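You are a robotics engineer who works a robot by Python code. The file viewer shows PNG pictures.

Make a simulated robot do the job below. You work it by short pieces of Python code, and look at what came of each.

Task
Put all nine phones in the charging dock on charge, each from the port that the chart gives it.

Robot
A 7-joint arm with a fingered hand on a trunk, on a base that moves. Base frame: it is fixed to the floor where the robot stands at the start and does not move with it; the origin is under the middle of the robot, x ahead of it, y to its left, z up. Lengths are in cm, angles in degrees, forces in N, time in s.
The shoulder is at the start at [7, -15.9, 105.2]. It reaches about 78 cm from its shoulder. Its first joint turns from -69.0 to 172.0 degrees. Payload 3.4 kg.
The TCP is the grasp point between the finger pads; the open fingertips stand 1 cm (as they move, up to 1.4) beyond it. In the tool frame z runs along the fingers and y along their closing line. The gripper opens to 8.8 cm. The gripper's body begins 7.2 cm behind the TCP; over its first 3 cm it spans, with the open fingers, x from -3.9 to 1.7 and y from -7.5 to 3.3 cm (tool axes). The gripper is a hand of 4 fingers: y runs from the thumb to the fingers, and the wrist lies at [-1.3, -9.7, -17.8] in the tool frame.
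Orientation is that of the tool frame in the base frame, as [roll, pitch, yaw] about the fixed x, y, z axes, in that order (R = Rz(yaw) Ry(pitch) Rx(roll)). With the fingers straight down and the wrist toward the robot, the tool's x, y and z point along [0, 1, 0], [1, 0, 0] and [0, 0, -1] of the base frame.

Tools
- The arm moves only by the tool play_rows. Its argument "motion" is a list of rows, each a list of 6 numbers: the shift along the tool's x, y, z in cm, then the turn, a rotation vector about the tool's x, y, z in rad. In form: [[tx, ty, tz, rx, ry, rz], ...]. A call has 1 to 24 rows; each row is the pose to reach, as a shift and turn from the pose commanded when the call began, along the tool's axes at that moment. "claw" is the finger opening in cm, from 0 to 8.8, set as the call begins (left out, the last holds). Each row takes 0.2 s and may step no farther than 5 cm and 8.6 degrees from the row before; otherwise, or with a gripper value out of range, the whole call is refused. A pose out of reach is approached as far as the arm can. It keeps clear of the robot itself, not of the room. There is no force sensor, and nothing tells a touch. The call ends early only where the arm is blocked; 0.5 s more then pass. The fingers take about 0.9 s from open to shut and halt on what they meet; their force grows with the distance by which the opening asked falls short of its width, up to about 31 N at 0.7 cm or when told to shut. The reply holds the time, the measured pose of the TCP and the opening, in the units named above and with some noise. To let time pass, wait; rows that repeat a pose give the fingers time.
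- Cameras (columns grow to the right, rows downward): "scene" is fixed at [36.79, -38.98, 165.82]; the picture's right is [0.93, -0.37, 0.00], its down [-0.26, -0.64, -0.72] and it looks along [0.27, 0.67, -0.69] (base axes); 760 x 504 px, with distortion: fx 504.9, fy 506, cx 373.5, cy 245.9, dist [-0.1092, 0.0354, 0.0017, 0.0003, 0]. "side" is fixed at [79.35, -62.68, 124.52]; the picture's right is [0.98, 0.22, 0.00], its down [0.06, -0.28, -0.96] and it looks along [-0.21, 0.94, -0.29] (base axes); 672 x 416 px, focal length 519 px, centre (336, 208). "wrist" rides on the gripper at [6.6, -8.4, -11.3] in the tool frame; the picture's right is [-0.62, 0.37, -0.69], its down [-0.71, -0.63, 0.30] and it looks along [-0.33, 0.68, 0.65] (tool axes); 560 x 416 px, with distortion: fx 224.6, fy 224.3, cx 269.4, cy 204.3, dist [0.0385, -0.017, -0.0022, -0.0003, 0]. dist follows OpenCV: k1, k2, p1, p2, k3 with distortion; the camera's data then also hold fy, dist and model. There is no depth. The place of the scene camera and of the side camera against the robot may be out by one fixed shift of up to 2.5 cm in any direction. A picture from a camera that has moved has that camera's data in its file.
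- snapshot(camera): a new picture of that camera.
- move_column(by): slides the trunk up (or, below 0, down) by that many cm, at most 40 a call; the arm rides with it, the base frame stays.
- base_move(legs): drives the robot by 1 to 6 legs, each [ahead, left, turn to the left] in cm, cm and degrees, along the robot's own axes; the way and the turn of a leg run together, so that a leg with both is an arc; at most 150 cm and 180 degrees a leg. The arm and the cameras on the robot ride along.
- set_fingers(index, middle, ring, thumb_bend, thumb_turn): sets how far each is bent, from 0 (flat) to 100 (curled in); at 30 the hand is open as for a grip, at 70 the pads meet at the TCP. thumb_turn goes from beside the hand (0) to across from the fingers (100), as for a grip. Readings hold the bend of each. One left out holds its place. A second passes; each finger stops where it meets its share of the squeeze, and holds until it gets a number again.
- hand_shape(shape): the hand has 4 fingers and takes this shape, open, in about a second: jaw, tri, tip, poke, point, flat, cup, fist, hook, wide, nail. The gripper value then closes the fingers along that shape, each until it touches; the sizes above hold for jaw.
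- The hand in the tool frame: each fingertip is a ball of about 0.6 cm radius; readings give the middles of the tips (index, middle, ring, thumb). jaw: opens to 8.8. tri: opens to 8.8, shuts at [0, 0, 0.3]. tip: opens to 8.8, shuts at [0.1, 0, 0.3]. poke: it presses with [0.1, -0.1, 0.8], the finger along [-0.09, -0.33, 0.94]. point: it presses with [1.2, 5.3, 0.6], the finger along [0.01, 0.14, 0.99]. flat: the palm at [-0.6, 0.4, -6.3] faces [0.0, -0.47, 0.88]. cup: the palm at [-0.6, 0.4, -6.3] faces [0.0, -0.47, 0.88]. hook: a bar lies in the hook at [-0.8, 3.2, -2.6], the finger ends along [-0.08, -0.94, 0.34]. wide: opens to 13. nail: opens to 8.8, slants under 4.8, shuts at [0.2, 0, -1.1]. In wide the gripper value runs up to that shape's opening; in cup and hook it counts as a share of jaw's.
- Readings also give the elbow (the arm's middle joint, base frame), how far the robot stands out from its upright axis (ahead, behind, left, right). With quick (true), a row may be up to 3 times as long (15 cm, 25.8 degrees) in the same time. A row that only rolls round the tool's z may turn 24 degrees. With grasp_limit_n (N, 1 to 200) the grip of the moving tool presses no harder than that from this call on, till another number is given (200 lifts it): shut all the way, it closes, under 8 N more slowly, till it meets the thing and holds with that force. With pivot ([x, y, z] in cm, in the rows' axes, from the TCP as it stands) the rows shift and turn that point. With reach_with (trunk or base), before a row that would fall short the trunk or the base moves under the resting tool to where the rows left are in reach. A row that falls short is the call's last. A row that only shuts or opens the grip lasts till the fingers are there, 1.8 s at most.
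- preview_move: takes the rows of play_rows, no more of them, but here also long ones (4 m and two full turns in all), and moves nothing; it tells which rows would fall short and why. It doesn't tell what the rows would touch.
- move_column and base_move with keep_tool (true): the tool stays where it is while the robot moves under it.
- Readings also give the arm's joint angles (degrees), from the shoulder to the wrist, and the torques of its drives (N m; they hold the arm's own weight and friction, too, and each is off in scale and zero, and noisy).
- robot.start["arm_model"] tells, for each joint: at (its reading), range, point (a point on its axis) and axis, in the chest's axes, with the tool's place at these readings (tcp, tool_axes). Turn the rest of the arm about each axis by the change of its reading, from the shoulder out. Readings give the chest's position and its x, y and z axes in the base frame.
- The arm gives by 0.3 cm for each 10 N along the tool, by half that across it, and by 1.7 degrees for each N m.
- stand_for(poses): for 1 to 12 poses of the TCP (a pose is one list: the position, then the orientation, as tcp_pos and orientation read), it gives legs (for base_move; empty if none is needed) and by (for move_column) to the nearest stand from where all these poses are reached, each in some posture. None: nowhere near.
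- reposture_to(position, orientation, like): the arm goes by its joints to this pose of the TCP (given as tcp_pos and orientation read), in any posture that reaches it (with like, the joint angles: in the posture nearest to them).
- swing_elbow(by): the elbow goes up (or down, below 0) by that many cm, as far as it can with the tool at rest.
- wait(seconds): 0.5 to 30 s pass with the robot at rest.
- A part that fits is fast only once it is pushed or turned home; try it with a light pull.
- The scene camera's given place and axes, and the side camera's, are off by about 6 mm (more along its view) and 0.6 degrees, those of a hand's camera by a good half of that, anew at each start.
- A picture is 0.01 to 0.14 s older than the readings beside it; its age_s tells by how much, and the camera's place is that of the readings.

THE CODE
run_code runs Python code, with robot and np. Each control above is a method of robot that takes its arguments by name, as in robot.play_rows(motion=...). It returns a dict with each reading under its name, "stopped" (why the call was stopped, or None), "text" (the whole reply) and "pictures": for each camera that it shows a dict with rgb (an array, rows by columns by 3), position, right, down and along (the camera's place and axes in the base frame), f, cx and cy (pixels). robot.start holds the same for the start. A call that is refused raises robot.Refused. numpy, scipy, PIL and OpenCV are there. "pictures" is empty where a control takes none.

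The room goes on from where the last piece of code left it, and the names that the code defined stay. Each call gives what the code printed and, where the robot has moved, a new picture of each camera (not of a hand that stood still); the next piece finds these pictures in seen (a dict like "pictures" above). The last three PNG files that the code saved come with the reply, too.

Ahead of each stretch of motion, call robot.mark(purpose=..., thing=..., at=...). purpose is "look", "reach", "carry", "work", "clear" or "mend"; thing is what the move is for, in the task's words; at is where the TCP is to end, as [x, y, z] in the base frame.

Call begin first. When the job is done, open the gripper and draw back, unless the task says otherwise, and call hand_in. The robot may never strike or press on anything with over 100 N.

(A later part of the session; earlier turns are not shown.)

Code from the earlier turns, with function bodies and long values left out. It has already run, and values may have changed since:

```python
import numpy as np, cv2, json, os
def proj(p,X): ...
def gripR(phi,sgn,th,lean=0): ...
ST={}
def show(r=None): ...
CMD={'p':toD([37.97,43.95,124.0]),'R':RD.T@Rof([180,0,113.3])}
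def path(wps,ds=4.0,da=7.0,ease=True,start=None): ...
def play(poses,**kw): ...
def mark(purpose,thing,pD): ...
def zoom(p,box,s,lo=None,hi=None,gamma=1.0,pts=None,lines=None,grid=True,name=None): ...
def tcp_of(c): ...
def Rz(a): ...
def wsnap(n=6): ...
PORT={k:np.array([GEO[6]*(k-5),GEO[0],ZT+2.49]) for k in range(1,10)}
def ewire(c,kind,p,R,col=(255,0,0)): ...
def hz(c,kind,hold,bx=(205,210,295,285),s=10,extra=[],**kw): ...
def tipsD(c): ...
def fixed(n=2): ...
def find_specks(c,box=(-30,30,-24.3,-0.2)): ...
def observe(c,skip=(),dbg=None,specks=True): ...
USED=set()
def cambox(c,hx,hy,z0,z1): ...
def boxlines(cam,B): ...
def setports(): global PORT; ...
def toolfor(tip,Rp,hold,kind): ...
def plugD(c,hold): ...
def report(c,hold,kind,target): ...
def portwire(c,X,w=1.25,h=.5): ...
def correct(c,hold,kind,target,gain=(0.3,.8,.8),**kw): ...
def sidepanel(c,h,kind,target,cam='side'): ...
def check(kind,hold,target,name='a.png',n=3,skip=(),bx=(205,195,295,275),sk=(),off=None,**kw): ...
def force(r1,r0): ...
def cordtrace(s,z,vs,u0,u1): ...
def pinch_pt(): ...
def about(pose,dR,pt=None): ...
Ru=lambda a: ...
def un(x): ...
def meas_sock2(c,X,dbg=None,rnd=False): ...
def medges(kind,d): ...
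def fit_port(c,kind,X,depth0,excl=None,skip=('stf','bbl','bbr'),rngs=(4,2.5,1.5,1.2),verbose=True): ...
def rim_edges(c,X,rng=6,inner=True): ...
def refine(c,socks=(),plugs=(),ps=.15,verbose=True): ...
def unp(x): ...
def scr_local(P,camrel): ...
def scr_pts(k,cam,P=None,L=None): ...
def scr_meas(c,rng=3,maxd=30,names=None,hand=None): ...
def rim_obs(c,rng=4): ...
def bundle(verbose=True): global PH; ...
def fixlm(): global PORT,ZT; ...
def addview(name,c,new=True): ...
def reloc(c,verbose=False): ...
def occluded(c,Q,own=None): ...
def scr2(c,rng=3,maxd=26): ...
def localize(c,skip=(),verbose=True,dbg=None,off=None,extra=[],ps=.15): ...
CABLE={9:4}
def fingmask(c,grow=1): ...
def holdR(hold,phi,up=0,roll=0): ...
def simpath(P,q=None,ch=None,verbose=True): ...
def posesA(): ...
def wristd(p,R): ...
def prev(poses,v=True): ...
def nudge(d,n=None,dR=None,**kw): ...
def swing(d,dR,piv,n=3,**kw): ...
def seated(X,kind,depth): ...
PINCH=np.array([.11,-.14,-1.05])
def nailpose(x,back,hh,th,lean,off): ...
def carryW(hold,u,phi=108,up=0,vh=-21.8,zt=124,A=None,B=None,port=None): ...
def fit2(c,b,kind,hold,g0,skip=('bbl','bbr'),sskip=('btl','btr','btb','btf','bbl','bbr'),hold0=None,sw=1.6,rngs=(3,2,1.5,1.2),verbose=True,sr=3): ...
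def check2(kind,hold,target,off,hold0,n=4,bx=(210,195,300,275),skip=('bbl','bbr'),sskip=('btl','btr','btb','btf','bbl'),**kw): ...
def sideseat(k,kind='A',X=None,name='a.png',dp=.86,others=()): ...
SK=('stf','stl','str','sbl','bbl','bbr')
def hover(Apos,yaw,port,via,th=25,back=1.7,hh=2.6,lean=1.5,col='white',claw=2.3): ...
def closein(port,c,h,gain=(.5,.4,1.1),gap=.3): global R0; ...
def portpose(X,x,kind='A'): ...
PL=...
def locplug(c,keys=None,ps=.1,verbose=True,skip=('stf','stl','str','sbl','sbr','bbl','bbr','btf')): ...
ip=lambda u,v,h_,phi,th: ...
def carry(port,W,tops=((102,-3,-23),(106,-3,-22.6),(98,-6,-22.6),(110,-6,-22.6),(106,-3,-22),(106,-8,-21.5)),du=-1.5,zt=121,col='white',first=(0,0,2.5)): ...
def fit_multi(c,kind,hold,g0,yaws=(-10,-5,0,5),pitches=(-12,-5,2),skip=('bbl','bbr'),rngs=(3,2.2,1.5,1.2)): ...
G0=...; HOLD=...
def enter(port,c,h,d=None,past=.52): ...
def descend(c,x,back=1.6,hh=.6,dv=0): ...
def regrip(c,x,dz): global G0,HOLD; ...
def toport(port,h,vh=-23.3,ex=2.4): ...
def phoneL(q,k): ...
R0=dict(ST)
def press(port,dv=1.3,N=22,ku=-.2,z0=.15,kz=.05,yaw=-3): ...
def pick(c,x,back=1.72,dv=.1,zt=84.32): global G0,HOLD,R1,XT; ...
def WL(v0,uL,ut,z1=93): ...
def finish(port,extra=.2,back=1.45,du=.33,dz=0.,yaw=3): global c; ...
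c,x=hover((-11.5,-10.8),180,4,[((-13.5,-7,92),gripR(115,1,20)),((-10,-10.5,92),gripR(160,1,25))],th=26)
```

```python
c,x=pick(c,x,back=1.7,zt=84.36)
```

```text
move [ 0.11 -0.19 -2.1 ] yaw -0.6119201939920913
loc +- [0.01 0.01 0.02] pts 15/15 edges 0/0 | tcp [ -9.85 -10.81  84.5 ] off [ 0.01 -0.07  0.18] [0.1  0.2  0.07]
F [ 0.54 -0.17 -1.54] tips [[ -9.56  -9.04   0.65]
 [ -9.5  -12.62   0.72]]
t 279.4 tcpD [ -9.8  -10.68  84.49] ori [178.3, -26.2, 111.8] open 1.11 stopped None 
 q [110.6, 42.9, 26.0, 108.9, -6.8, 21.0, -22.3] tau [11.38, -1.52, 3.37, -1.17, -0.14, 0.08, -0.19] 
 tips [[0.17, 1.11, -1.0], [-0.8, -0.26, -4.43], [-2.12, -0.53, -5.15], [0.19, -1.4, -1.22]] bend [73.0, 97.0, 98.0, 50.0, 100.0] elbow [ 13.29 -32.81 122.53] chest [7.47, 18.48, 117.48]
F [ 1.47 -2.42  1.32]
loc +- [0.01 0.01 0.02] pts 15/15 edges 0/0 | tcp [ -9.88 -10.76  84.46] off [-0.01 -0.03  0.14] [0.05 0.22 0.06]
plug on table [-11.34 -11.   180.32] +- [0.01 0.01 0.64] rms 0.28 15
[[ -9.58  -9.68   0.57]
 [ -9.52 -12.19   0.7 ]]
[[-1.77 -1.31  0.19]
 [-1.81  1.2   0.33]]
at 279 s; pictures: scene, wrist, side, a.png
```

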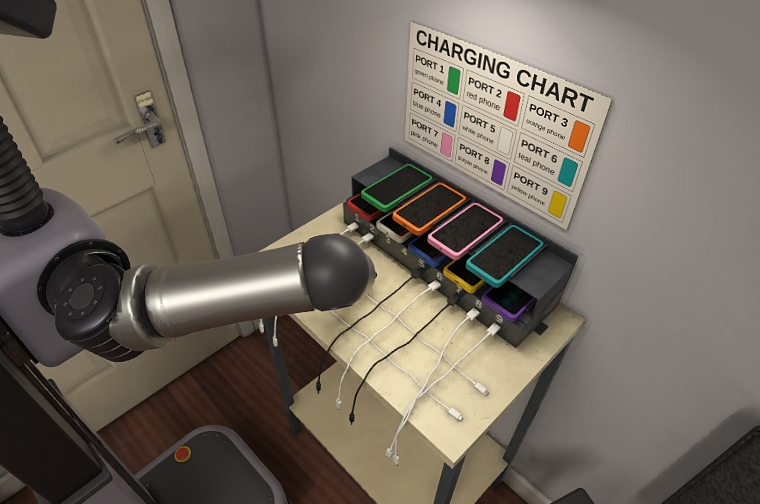

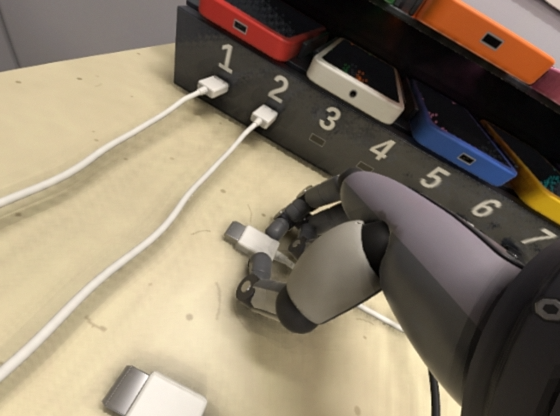

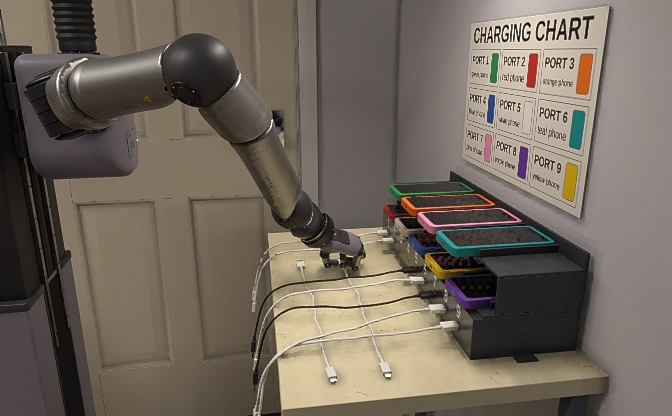

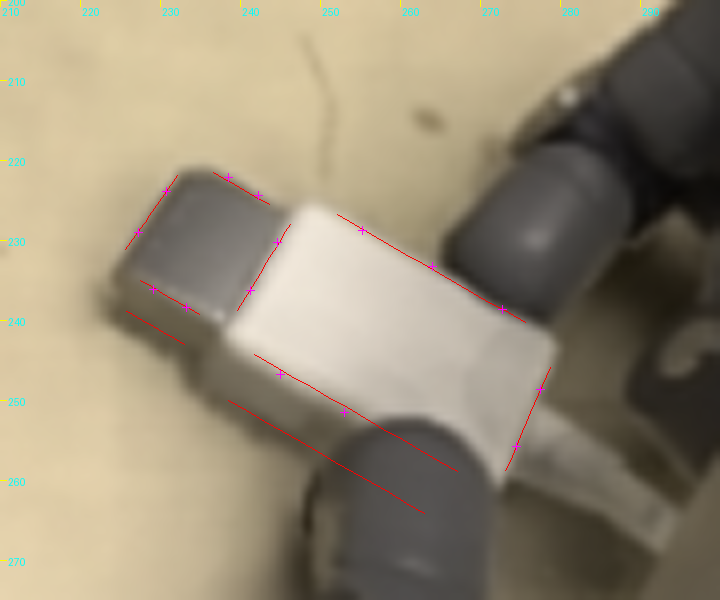

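```python
def carry(port,W,tops=((98,-1,-23.5),(104,-1,-23),(98,-6,-23),(104,-6,-22.6),(110,-6,-22.6),(106,-8,-21.5)),du=-1.,zt=121,col='white',first=(0,0,2.5),N=17):
    p0=CMD['p'].copy();u=PORT[port][0]
    for phi,up,vh in tops:
        P=path([(p0+first,CMD['R'])]+W+[((u+du,vh,zt),holdR(HOLD,phi,up))],ds=3.7,da=6.5);P2=path([((u-1,vh,106),holdR(HOLD,94,-2))],ds=3.6,start=P[-1]);r=prev(P+P2)
        if r['text'].startswith('every'): break
    else: return None,None
    print(phi,up,vh,len(P))
    mark('carry','USB-A plug of a %s cable, to port %d'%(col,port),toolfor(PORT[port]+[0,-1.7,0],Rz(90),HOLD,'A')[0])
    play([(p0+[0,0,.05],CMD['R']),(p0+np.array(first)*.16,CMD['R'])]+P[:6],claw=0,grasp_limit_n=N) if len(P)>22 else None
    play(P[6:]) if len(P)>22 else play([(p0+[0,0,.05],CMD['R']),(p0+np.array(first)*.16,CMD['R'])]+P,claw=0,grasp_limit_n=N)
    show();c=wsnap(1);c['tcp']=tcp_of(c);h=fit_multi(c,'A',HOLD,G0);hz(c,'A',h,(210,200,300,275),7).save('a.png');return c,h
W=[((-17,-11,91.5),holdR(HOLD,180,2)),((-28,-11.5,95),holdR(HOLD,180,4)),((-35,-12,101.5),holdR(HOLD,178,8)),((-28,-12,113),holdR(HOLD,158,12)),((-16,-13.5,120),holdR(HOLD,128,8))]
c_,h_=carry(4,W,first=(-.7,0,2.3))
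if c_: c,h=c_,h_
```

```text
every row is in reach
98 -1 -23.5 25
t 286.7 tcpD [ -5.82 -23.54 121.23] ori [178.3, -25.1, 29.4] open 1.04 stopped None 
 q [163.2, 40.5, 57.6, 128.6, 106.1, 105.1, -22.2] tau [6.08, -2.78, 2.82, -4.49, -0.48, 0.16, -0.13] 
 tips [[0.2, 0.99, -1.02], [-0.75, -0.2, -4.97], [-2.04, -0.36, -5.54], [0.19, -1.4, -1.22]] bend [73.0, 100.0, 100.0, 50.0, 100.0] elbow [ 11.73 -46.05 139.06] chest [7.51, 18.54, 117.76]
multi score 13.8 of 16 turn from hold [-1.87 -0.02 -4.01] tip [ 2.6  -0.05  0.32]
at 287 s; pictures: scene, wrist, side, a.png
```

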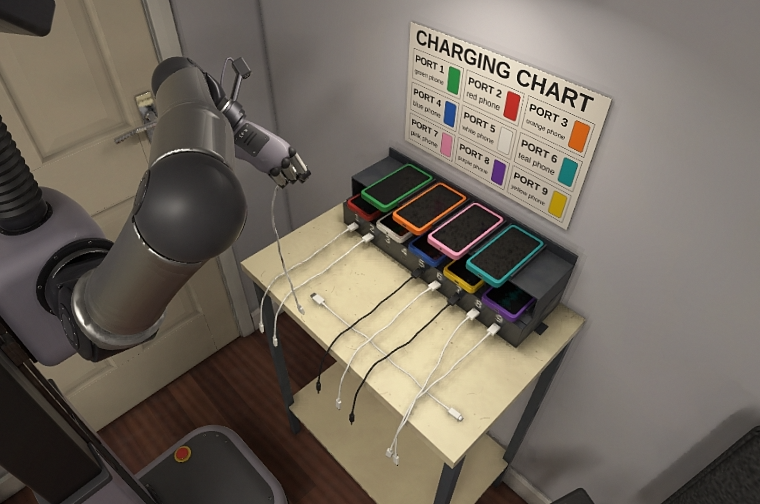

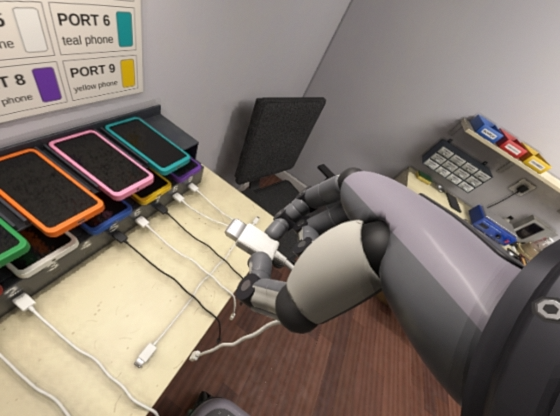

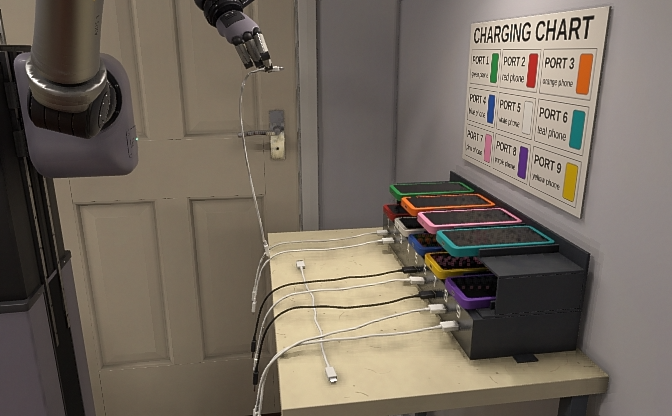

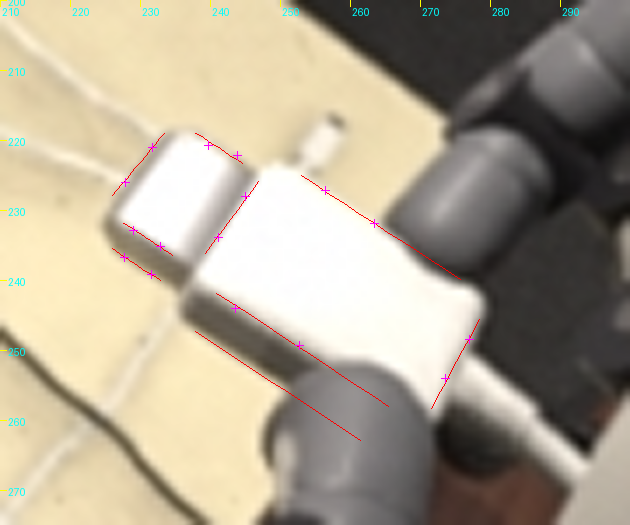

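```python
c_,h_=toport(4,h)
if c_: c,h=c_,h_
```

```text
every row is in reach
t 293.6 tcpD [-4.98 -3.75 86.99] ori [178.7, -26.3, 23.2] open 0.94 stopped None 
 q [105.8, 14.8, 34.5, 87.0, 72.9, 70.8, -2.5] tau [15.31, 0.21, 2.68, -2.47, -0.43, 0.3, -0.12] 
 tips [[0.2, 0.99, -1.02], [-0.75, -0.2, -4.97], [-2.04, -0.36, -5.54], [0.19, -1.4, -1.22]] bend [73.0, 100.0, 100.0, 50.0, 100.0] elbow [  0.43 -27.03 122.95] chest [7.49, 18.61, 117.68]
loc +- [0.02 0.02 0.03] pts 2/2 edges 29/29 | tcp [-4.96 -3.84 86.8 ] off [-0.21 -0.05  0.09] [0.11 0.   0.33]
multi score 12.7 of 15 turn from hold [-4.34 -7.79 -0.13] tip [ 2.71 -0.28  0.06]
loc +- [0.02 0.02 0.03] pts 2/2 edges 29/29 | tcp [-4.96 -3.84 86.81] off [-0.21 -0.06  0.1 ] [ 0.1  -0.    0.32]
in hand d [-0.03  0.02  0.02  3.49  0.32  0.66] +- [0.01 0.03 0.04 1.65 1.74 1.05] rms 0.43 16 tip [ 2.73 -0.32  0.03]
tip-target [-0.35 -2.08  0.51] roll,pitch(down+),yaw [-0.67 -7.54  2.7 ]
joint d [-0.02  0.06  0.12 -4.23 -6.15 -0.41] side res [('stl', -0.09), ('bbr', -0.26), ('bbr', 0.01), ('str', 0.38), ('sbr', -0.12), ('stf', 0.01)]
tip-target [-0.24 -2.07  0.35] roll,pitch(down+),yaw [-3.95 -6.25  1.71]
same hold: tip-target [-0.32 -2.07  0.48] roll,pitch(down+),yaw [-4.08 -7.88  2.05]
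at 294 s; pictures: scene, wrist, side, a.png
```

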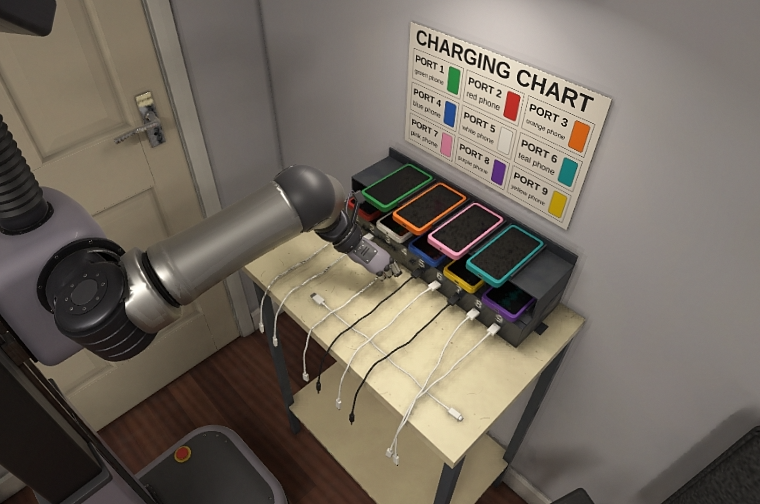

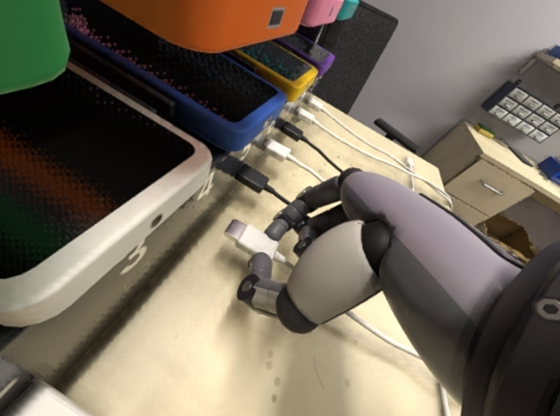

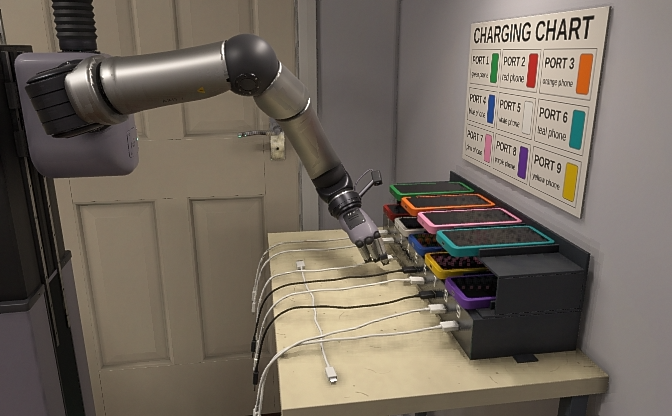

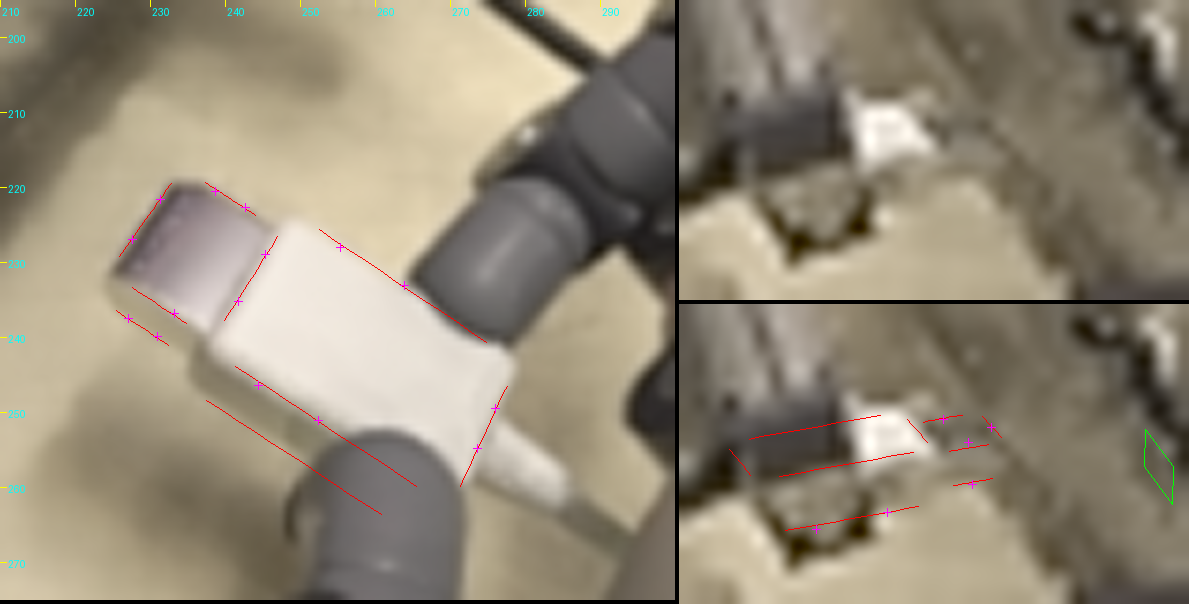

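```python
c,h=closein(4,c,h,gain=(.3,.6,1.3),gap=.35)
c=locplug(c,keys=[2,5,7,8]);h=fit2(c,c['side'],'A',h,G0,hold0=HOLD,sskip=('btl','btr','btb','btf','bbl','bbr','stf'),skip=('bbl','bbr','stf'));report(c,h,'A',PORT[4]);print(c['position'])
```

```text
[ 0.12  1.65 -0.19]
t 295.2 tcpD [-4.69 -2.15 86.8 ] ori [179.8, -22.2, 20.5] open 0.94 stopped None 
 q [103.5, 14.4, 36.7, 78.6, 79.0, 71.1, -11.5] tau [14.85, -0.47, 3.18, -3.19, -0.29, 0.33, -0.21] 
 tips [[0.2, 0.99, -1.02], [-0.75, -0.2, -4.97], [-2.04, -0.36, -5.54], [0.19, -1.4, -1.22]] bend [73.0, 100.0, 100.0, 50.0, 100.0] elbow [ -0.21 -26.88 122.07] chest [7.51, 18.61, 117.68]
loc +- [0.08 0.02 0.07] pts 0/0 edges 12/12 | tcp [-4.72 -2.33 86.72] off [-0.1 -0.2  0.2] [-0.27 -0.04  0.24]
in hand d [-0.02  0.04  0.01  4.97  1.63  0.29] +- [0.01 0.04 0.04 1.09 1.9  1.2 ] rms 0.27 15 tip [ 2.66 -0.27  0.15]
tip-target [ 0.04 -0.49  0.12] roll,pitch(down+),yaw [ 2.14 -0.49 -0.3 ]
joint d [-0.01  0.04  0.12 -4.43 -5.98 -0.21] side res [('stl', -0.05), ('bbr', -0.73), ('bbr', -0.33), ('str', 0.0), ('sbr', 1.11), ('stf', 0.38)]
tip-target [ 0.08 -0.5   0.07] roll,pitch(down+),yaw [-3.02 -1.94 -0.37]
same hold: tip-target [ 0.11 -0.48  0.08] roll,pitch(down+),yaw [-2.82 -2.12 -0.58]
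with plugs 19 shift [ 0.1   0.01 -0.07] +- [0.05 0.01 0.04] off [ 0.   -0.18  0.14]
joint d [-0.03 -0.01  0.03 -4.17 -6.33  0.22] side res [('stl', -0.2), ('str', -0.12), ('sbr', 0.99)]
tip-target [ 0.1  -0.47  0.11] roll,pitch(down+),yaw [-2.75 -2.29  0.06]
[-12.56  -0.34  99.14]
at 295 s; pictures: scene, wrist, side, a.png
```

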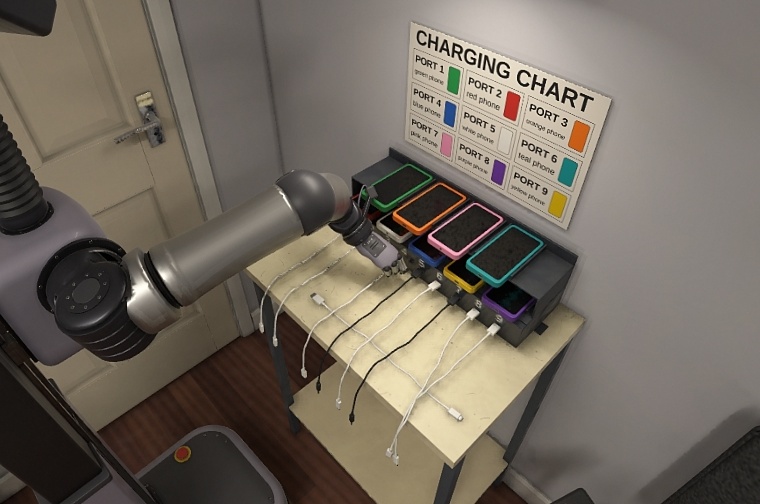

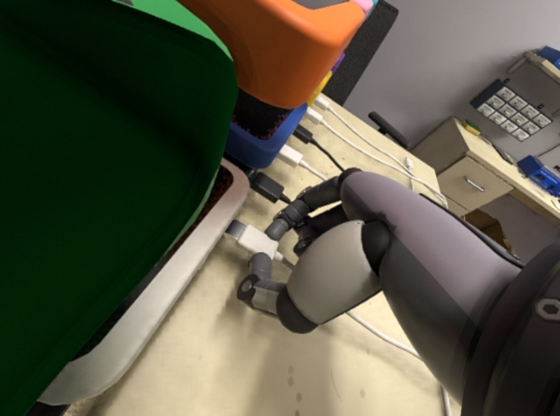

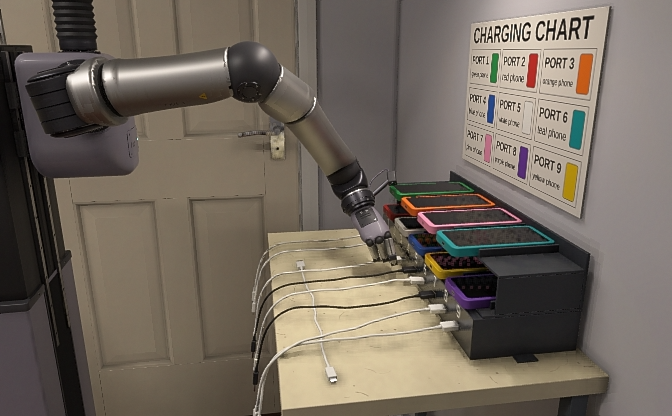

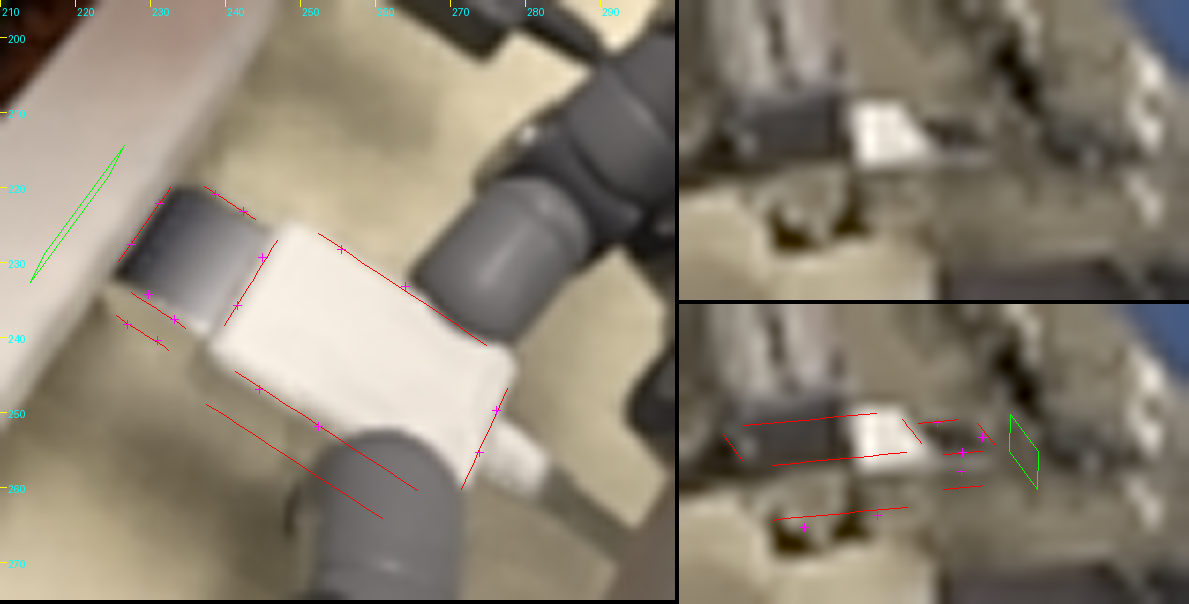

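```python
c1=enter(4,c,h,d=(-.14,0,-.06),past=.52)
```

```text
tip-target [ 0.12 -0.47  0.11] roll,pitch(down+),yaw [-2.75 -2.29  0.06]
level [-0.06  0.    0.06]
t 296.6 tcpD [-4.97 -1.57 86.64] ori [-179.9, -22.0, 20.2] open 0.99 stopped None 
 q [102.1, 13.3, 37.1, 75.4, 79.6, 70.9, -13.2] tau [17.62, -0.45, 3.62, -4.22, -1.13, -0.54, -0.06] 
 tips [[0.2, 0.99, -1.02], [-0.72, -0.18, -4.87], [-2.04, -0.36, -5.54], [0.16, -1.26, -1.22]] bend [73.0, 100.0, 100.0, 50.0, 100.0] elbow [ -0.19 -26.77 121.55] chest [7.39, 18.46, 117.72]
F [-1.33  6.05  0.06] adv [-0.28  0.57 -0.16] gap was 0.4652213842527462
at 297 s; pictures: scene, wrist, side, a.png
```

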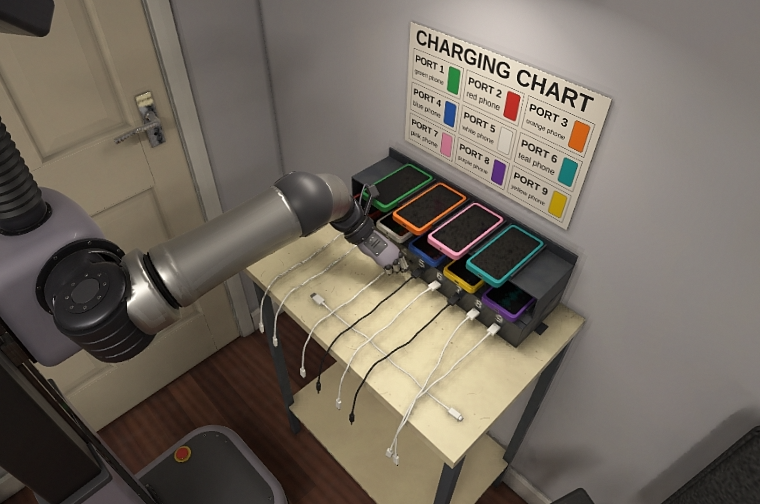

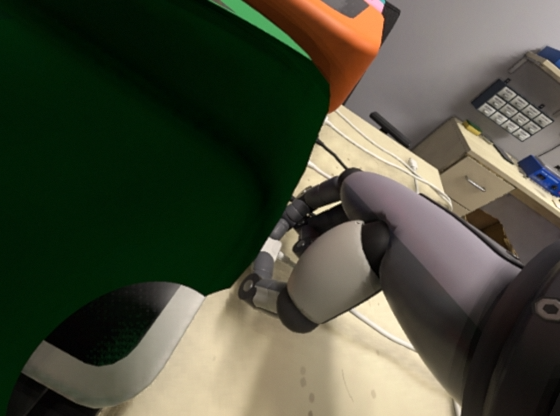

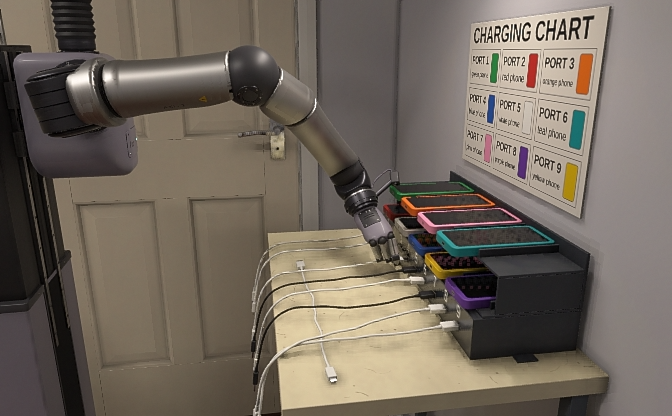

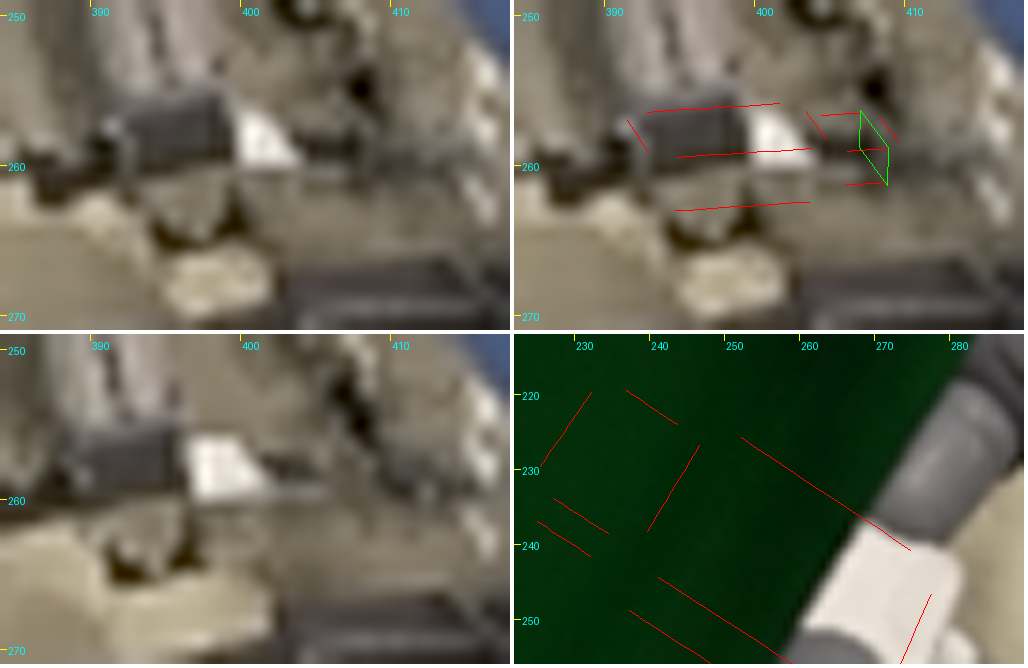

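```python
mark('mend','USB-A plug into port 4: back off and aim anew',CMD['p']+[.1,-.9,.1])
nudge([.1,-.92,.08],n=2);show();R0=dict(ST)
c=localize(wsnap(3),off=c['off']);h1=fit_multi(c,'A',h,G0,yaws=(-3,0,3),pitches=(-4,0,5),skip=('bbl','bbr','stf'))
c,h=check2('A',h1,PORT[4],c['off'],HOLD,skip=('bbl','bbr','stf'))
c=locplug(c,keys=[2,5,7,8]);h=fit2(c,c['side'],'A',h,G0,hold0=HOLD,sskip=('btl','btr','btb','btf','bbl','bbr','stf','sbr'),skip=('bbl','bbr','stf'));report(c,h,'A',PORT[4]);print(c['position'])
```

```text
t 297.8 tcpD [-4.83 -2.01 86.75] ori [-180.0, -22.1, 20.3] open 0.98 stopped None 
 q [103.2, 14.1, 36.7, 78.1, 79.0, 71.0, -11.6] tau [15.79, 0.25, 2.71, -2.63, -0.36, 0.35, -0.14] 
 tips [[0.19, 0.97, -1.06], [-0.72, -0.18, -4.87], [-2.04, -0.36, -5.54], [0.26, -1.27, -1.21]] bend [73.0, 100.0, 100.0, 50.0, 100.0] elbow [ -0.22 -26.78 121.88] chest [7.58, 18.56, 117.61]
loc +- [0.13 0.02 0.09] pts 0/0 edges 10/10 | tcp [-4.86 -2.18 86.63] off [-0.14 -0.12  0.03] [-0.09  0.06  0.25]
multi score 10.4 of 12 turn from hold [ 4.72  4.48 -3.35] tip [ 2.61 -0.11  0.24]
loc +- [0.13 0.02 0.08] pts 0/0 edges 8/10 | tcp [-4.89 -2.18 86.64] off [-0.16 -0.11  0.04] [-0.09  0.06  0.25]
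in hand d [-0.   -0.    0.01  0.3  -0.11  0.06] +- [0.01 0.02 0.03 1.07 2.74 1.93] rms 0.26 12 tip [ 2.61 -0.11  0.24]
tip-target [ 0.03 -0.36 -0.06] roll,pitch(down+),yaw [ 2.39  1.89 -3.28]
joint d [-0.    0.03  0.06  1.17 -2.49 -2.88] side res [('stl', 0.11), ('bbr', -0.82), ('bbr', -0.59), ('str', -0.13), ('sbr', 0.53), ('stf', -0.58)]
tip-target [ 0.06 -0.36 -0.09] roll,pitch(down+),yaw [ 2.55  1.47 -3.21]
same hold: tip-target [ 0.04 -0.36 -0.06] roll,pitch(down+),yaw [ 2.09  2.   -3.33]
with plugs 19 shift [ 0.13  0.01 -0.06] +- [0.06 0.01 0.05] off [-0.03 -0.1  -0.02]
joint d [-0.   -0.    0.01  1.43 -2.67 -2.57] side res [('stl', 0.0), ('str', 0.02)]
tip-target [ 0.15 -0.34 -0.09] roll,pitch(down+),yaw [ 2.82  1.28 -2.91]
[-12.67  -0.23  99.08]
at 298 s; pictures: scene, wrist, side, a.png
```

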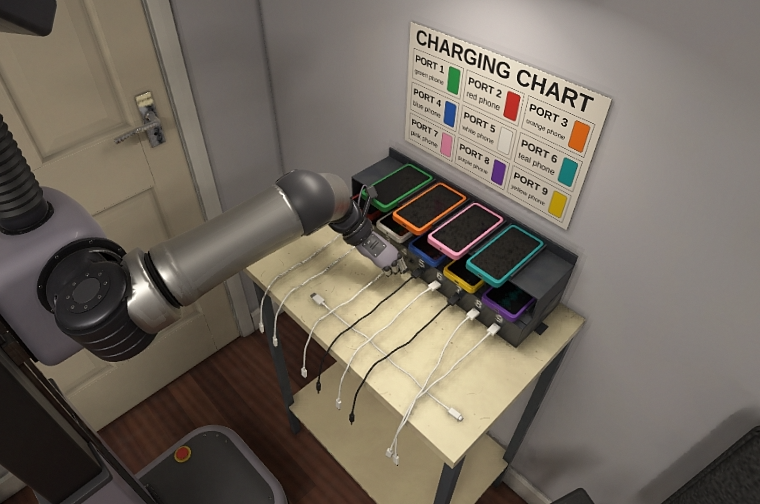

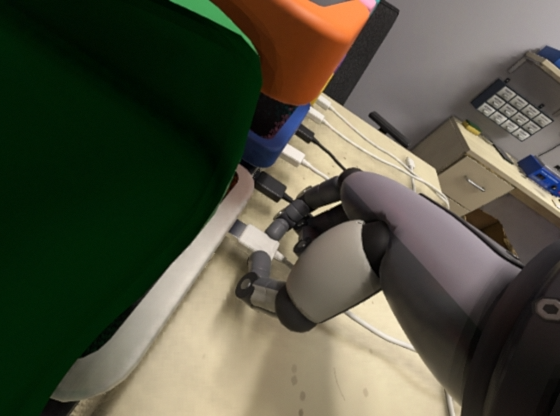

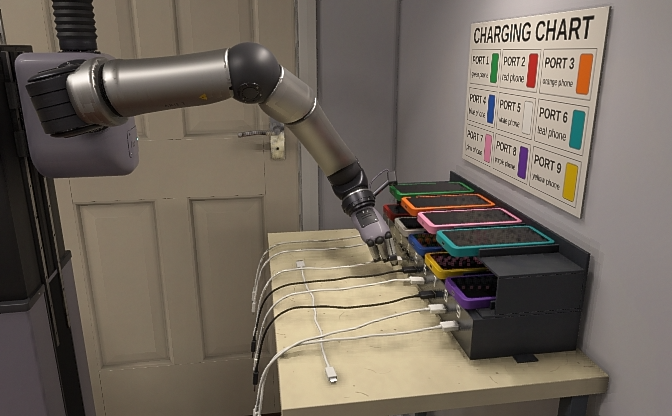

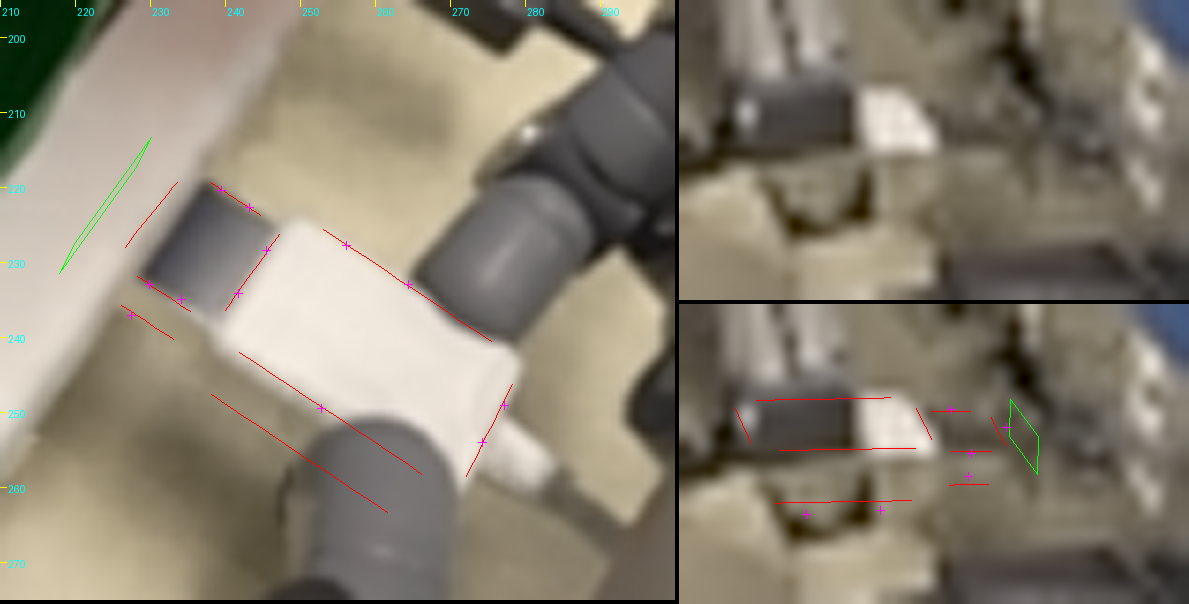

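```python
p_,R_=plugD(c,h);tip=p_+R_[:,0]*.95-c['off']
swing([-.12,.18,.15],Rz(1.5)@Ru(2),tip,n=2);show();R0=dict(ST)
c,h=check2('A',h,PORT[4],c['off'],HOLD,skip=('bbl','bbr','stf','str'))
c=locplug(c,keys=[2,5,7,8]);report(c,h,'A',PORT[4])
```

```text
t 299.0 tcpD [-4.88 -1.97 86.68] ori [-179.7, -24.2, 21.6] open 0.98 stopped None 
 q [103.9, 14.5, 35.9, 80.4, 76.3, 69.6, -8.8] tau [15.71, 0.27, 2.64, -2.69, -0.42, 0.24, -0.12] 
 tips [[0.19, 0.97, -1.06], [-0.79, -0.17, -4.98], [-2.04, -0.36, -5.54], [0.26, -1.37, -1.2]] bend [73.0, 100.0, 100.0, 50.0, 100.0] elbow [  0.19 -26.99 122.16] chest [7.58, 18.56, 117.61]
loc +- [0.01 0.01 0.02] pts 0/0 edges 27/27 | tcp [-4.87 -2.1  86.64] off [-0.09 -0.24 -0.02] [-0.03  0.29  0.13]
in hand d [ 0.    0.01 -0.01 -2.48 -1.01  0.61] +- [0.02 0.02 0.03 0.   0.01 0.01] rms 0.40 12 tip [ 2.65 -0.19  0.16]
tip-target [-0.08 -0.3   0.12] roll,pitch(down+),yaw [ 0.68 -1.8  -0.96]
joint d [ 0.01  0.07  0.04 -0.24 -2.77 -1.86] side res [('stl', -0.18), ('bbr', -0.79), ('bbr', -0.22), ('str', 0.12), ('sbr', 1.09), ('stf', 0.24)]
tip-target [-0.03 -0.31  0.03] roll,pitch(down+),yaw [ 1.52 -0.93 -0.8 ]
same hold: tip-target [-0.02 -0.3   0.07] roll,pitch(down+),yaw [ 3.18 -0.77 -1.54]
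with plugs 19 shift [-0.01 -0.   -0.  ] +- [0.01 0.01 0.02] off [-0.08 -0.25 -0.01]
tip-target [-0.02 -0.31  0.04] roll,pitch(down+),yaw [ 1.44 -0.92 -0.8 ]
at 299 s; pictures: scene, wrist, side, a.png
```

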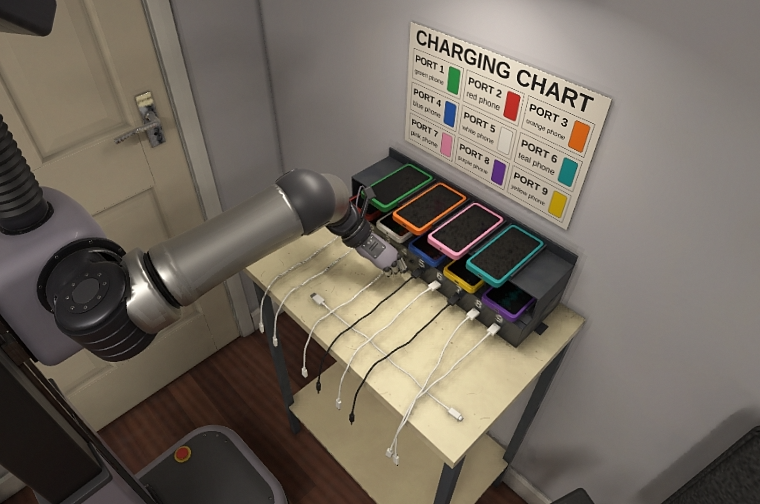

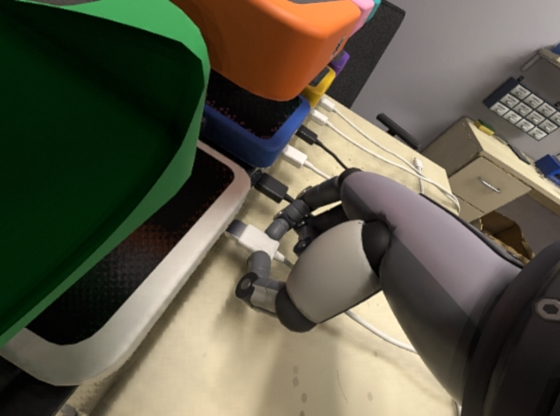

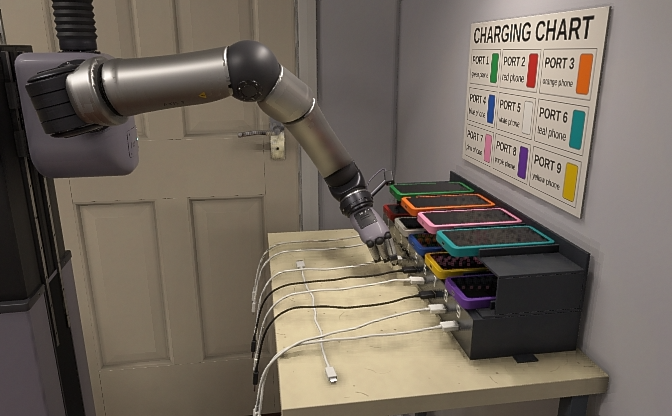

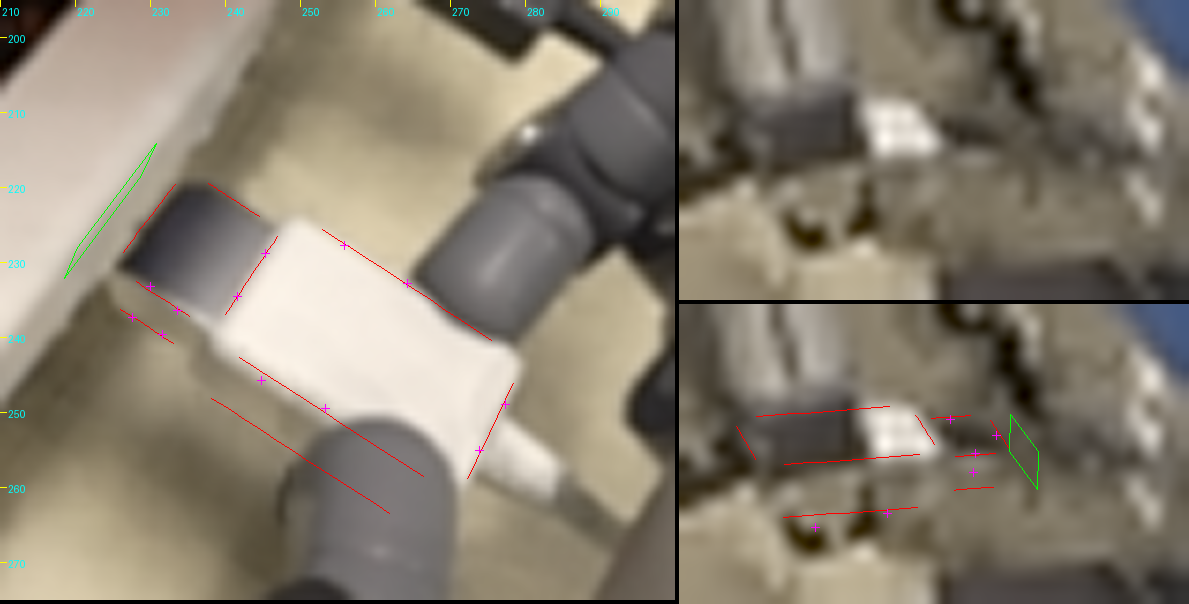

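```python
mark('work','USB-A plug into port 4',CMD['p']+[0,1.2,0])
c1=enter(4,c,h,d=(0.01,0,0),past=.5)
```

```text
tip-target [-0.   -0.31  0.04] roll,pitch(down+),yaw [ 1.44 -0.92 -0.8 ]
level [-0.04  0.    0.01]
t 300.3 tcpD [-4.81 -1.33 86.86] ori [-179.7, -24.3, 21.5] open 0.99 stopped None 
 q [103.3, 14.1, 36.2, 78.3, 76.8, 69.4, -10.2] tau [15.95, -0.83, 3.42, -3.82, -0.74, -0.13, -0.13] 
 tips [[0.19, 0.97, -1.06], [-0.71, -0.14, -4.97], [-2.04, -0.36, -5.54], [0.25, -1.28, -1.21]] bend [73.0, 100.0, 100.0, 50.0, 100.0] elbow [ -0.14 -26.76 121.72] chest [7.38, 18.51, 117.73]
F [-1.2   2.95 -0.49] adv [0.07 0.64 0.18] gap was 0.31437423816128707
at 300 s; pictures: scene, wrist, side, a.png
```

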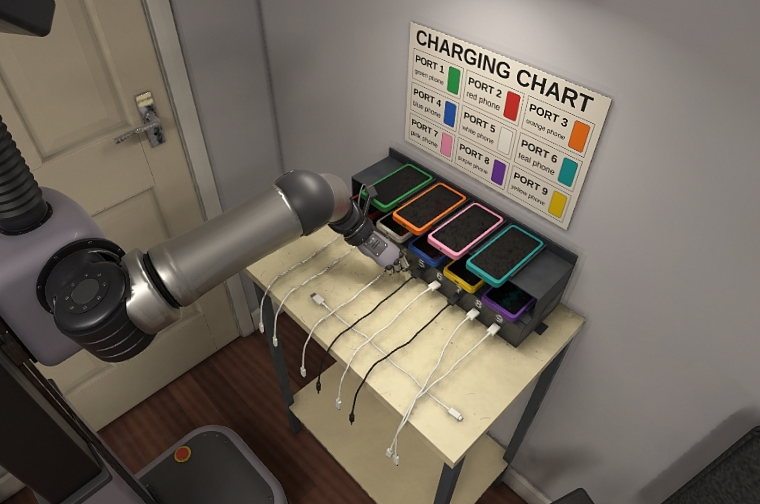

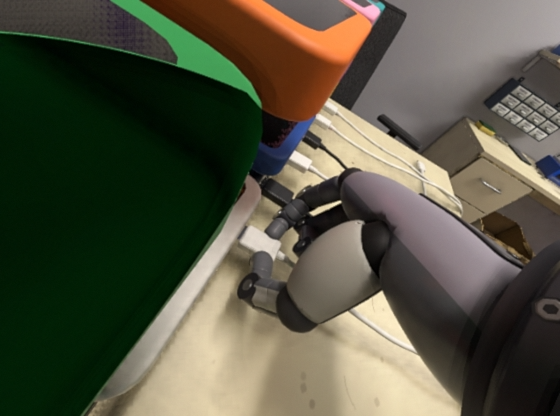

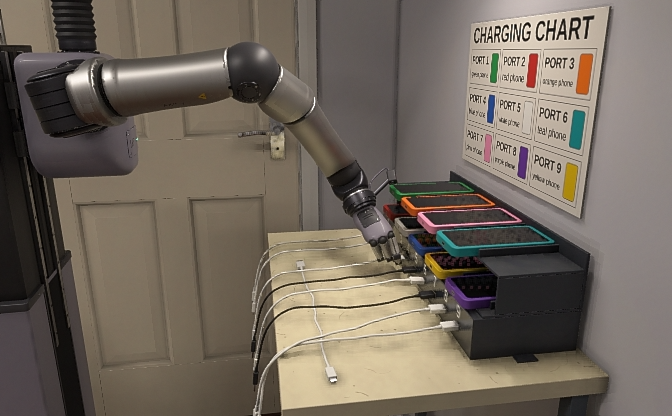

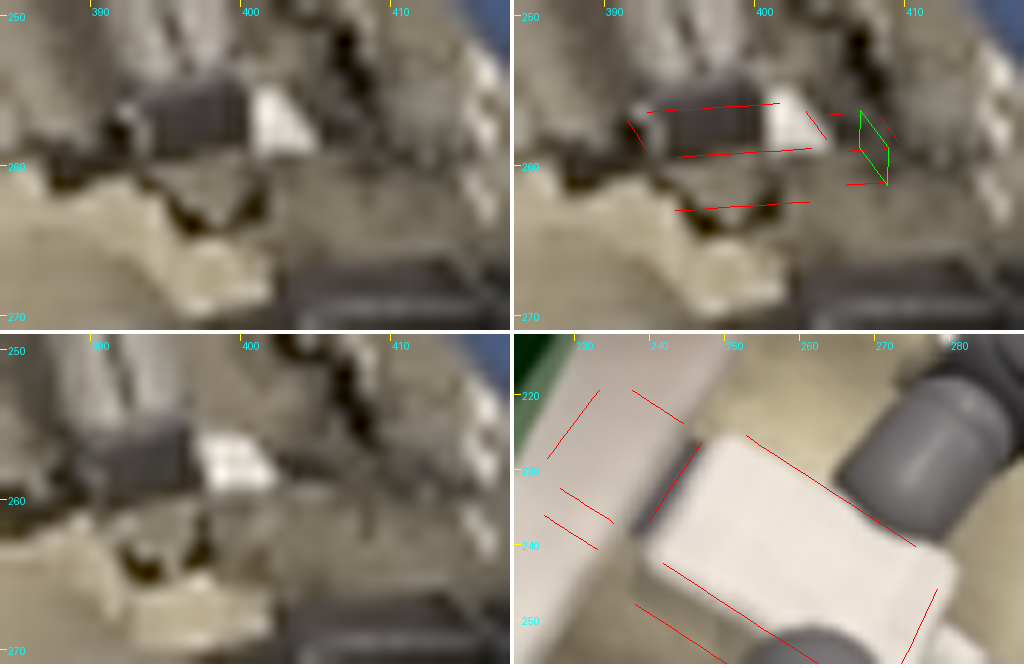

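```python
b=press(4,dv=1.6,ku=-.25,z0=0,kz=-.02,yaw=-4.5)
```

```text
t 302.2 tcpD [-4.92 -0.24 86.92] ori [-178.9, -24.5, 16.8] open 0.97 stopped None 
 q [100.3, 11.8, 37.9, 70.1, 80.6, 71.3, -12.2] tau [19.95, -2.6, 5.47, -6.42, -2.01, -1.82, -0.04] 
 tips [[0.26, 1.14, -0.86], [-0.71, -0.14, -4.97], [-2.04, -0.36, -5.54], [-0.1, -1.22, -1.24]] bend [73.0, 100.0, 100.0, 50.0, 100.0] elbow [ -1.08 -26.52 120.49] chest [7.22, 18.33, 117.65]
F [-5.32 13.22  0.44] adv [-0.05  1.73  0.24]
at 302 s; pictures: scene, wrist, side, a.png
```

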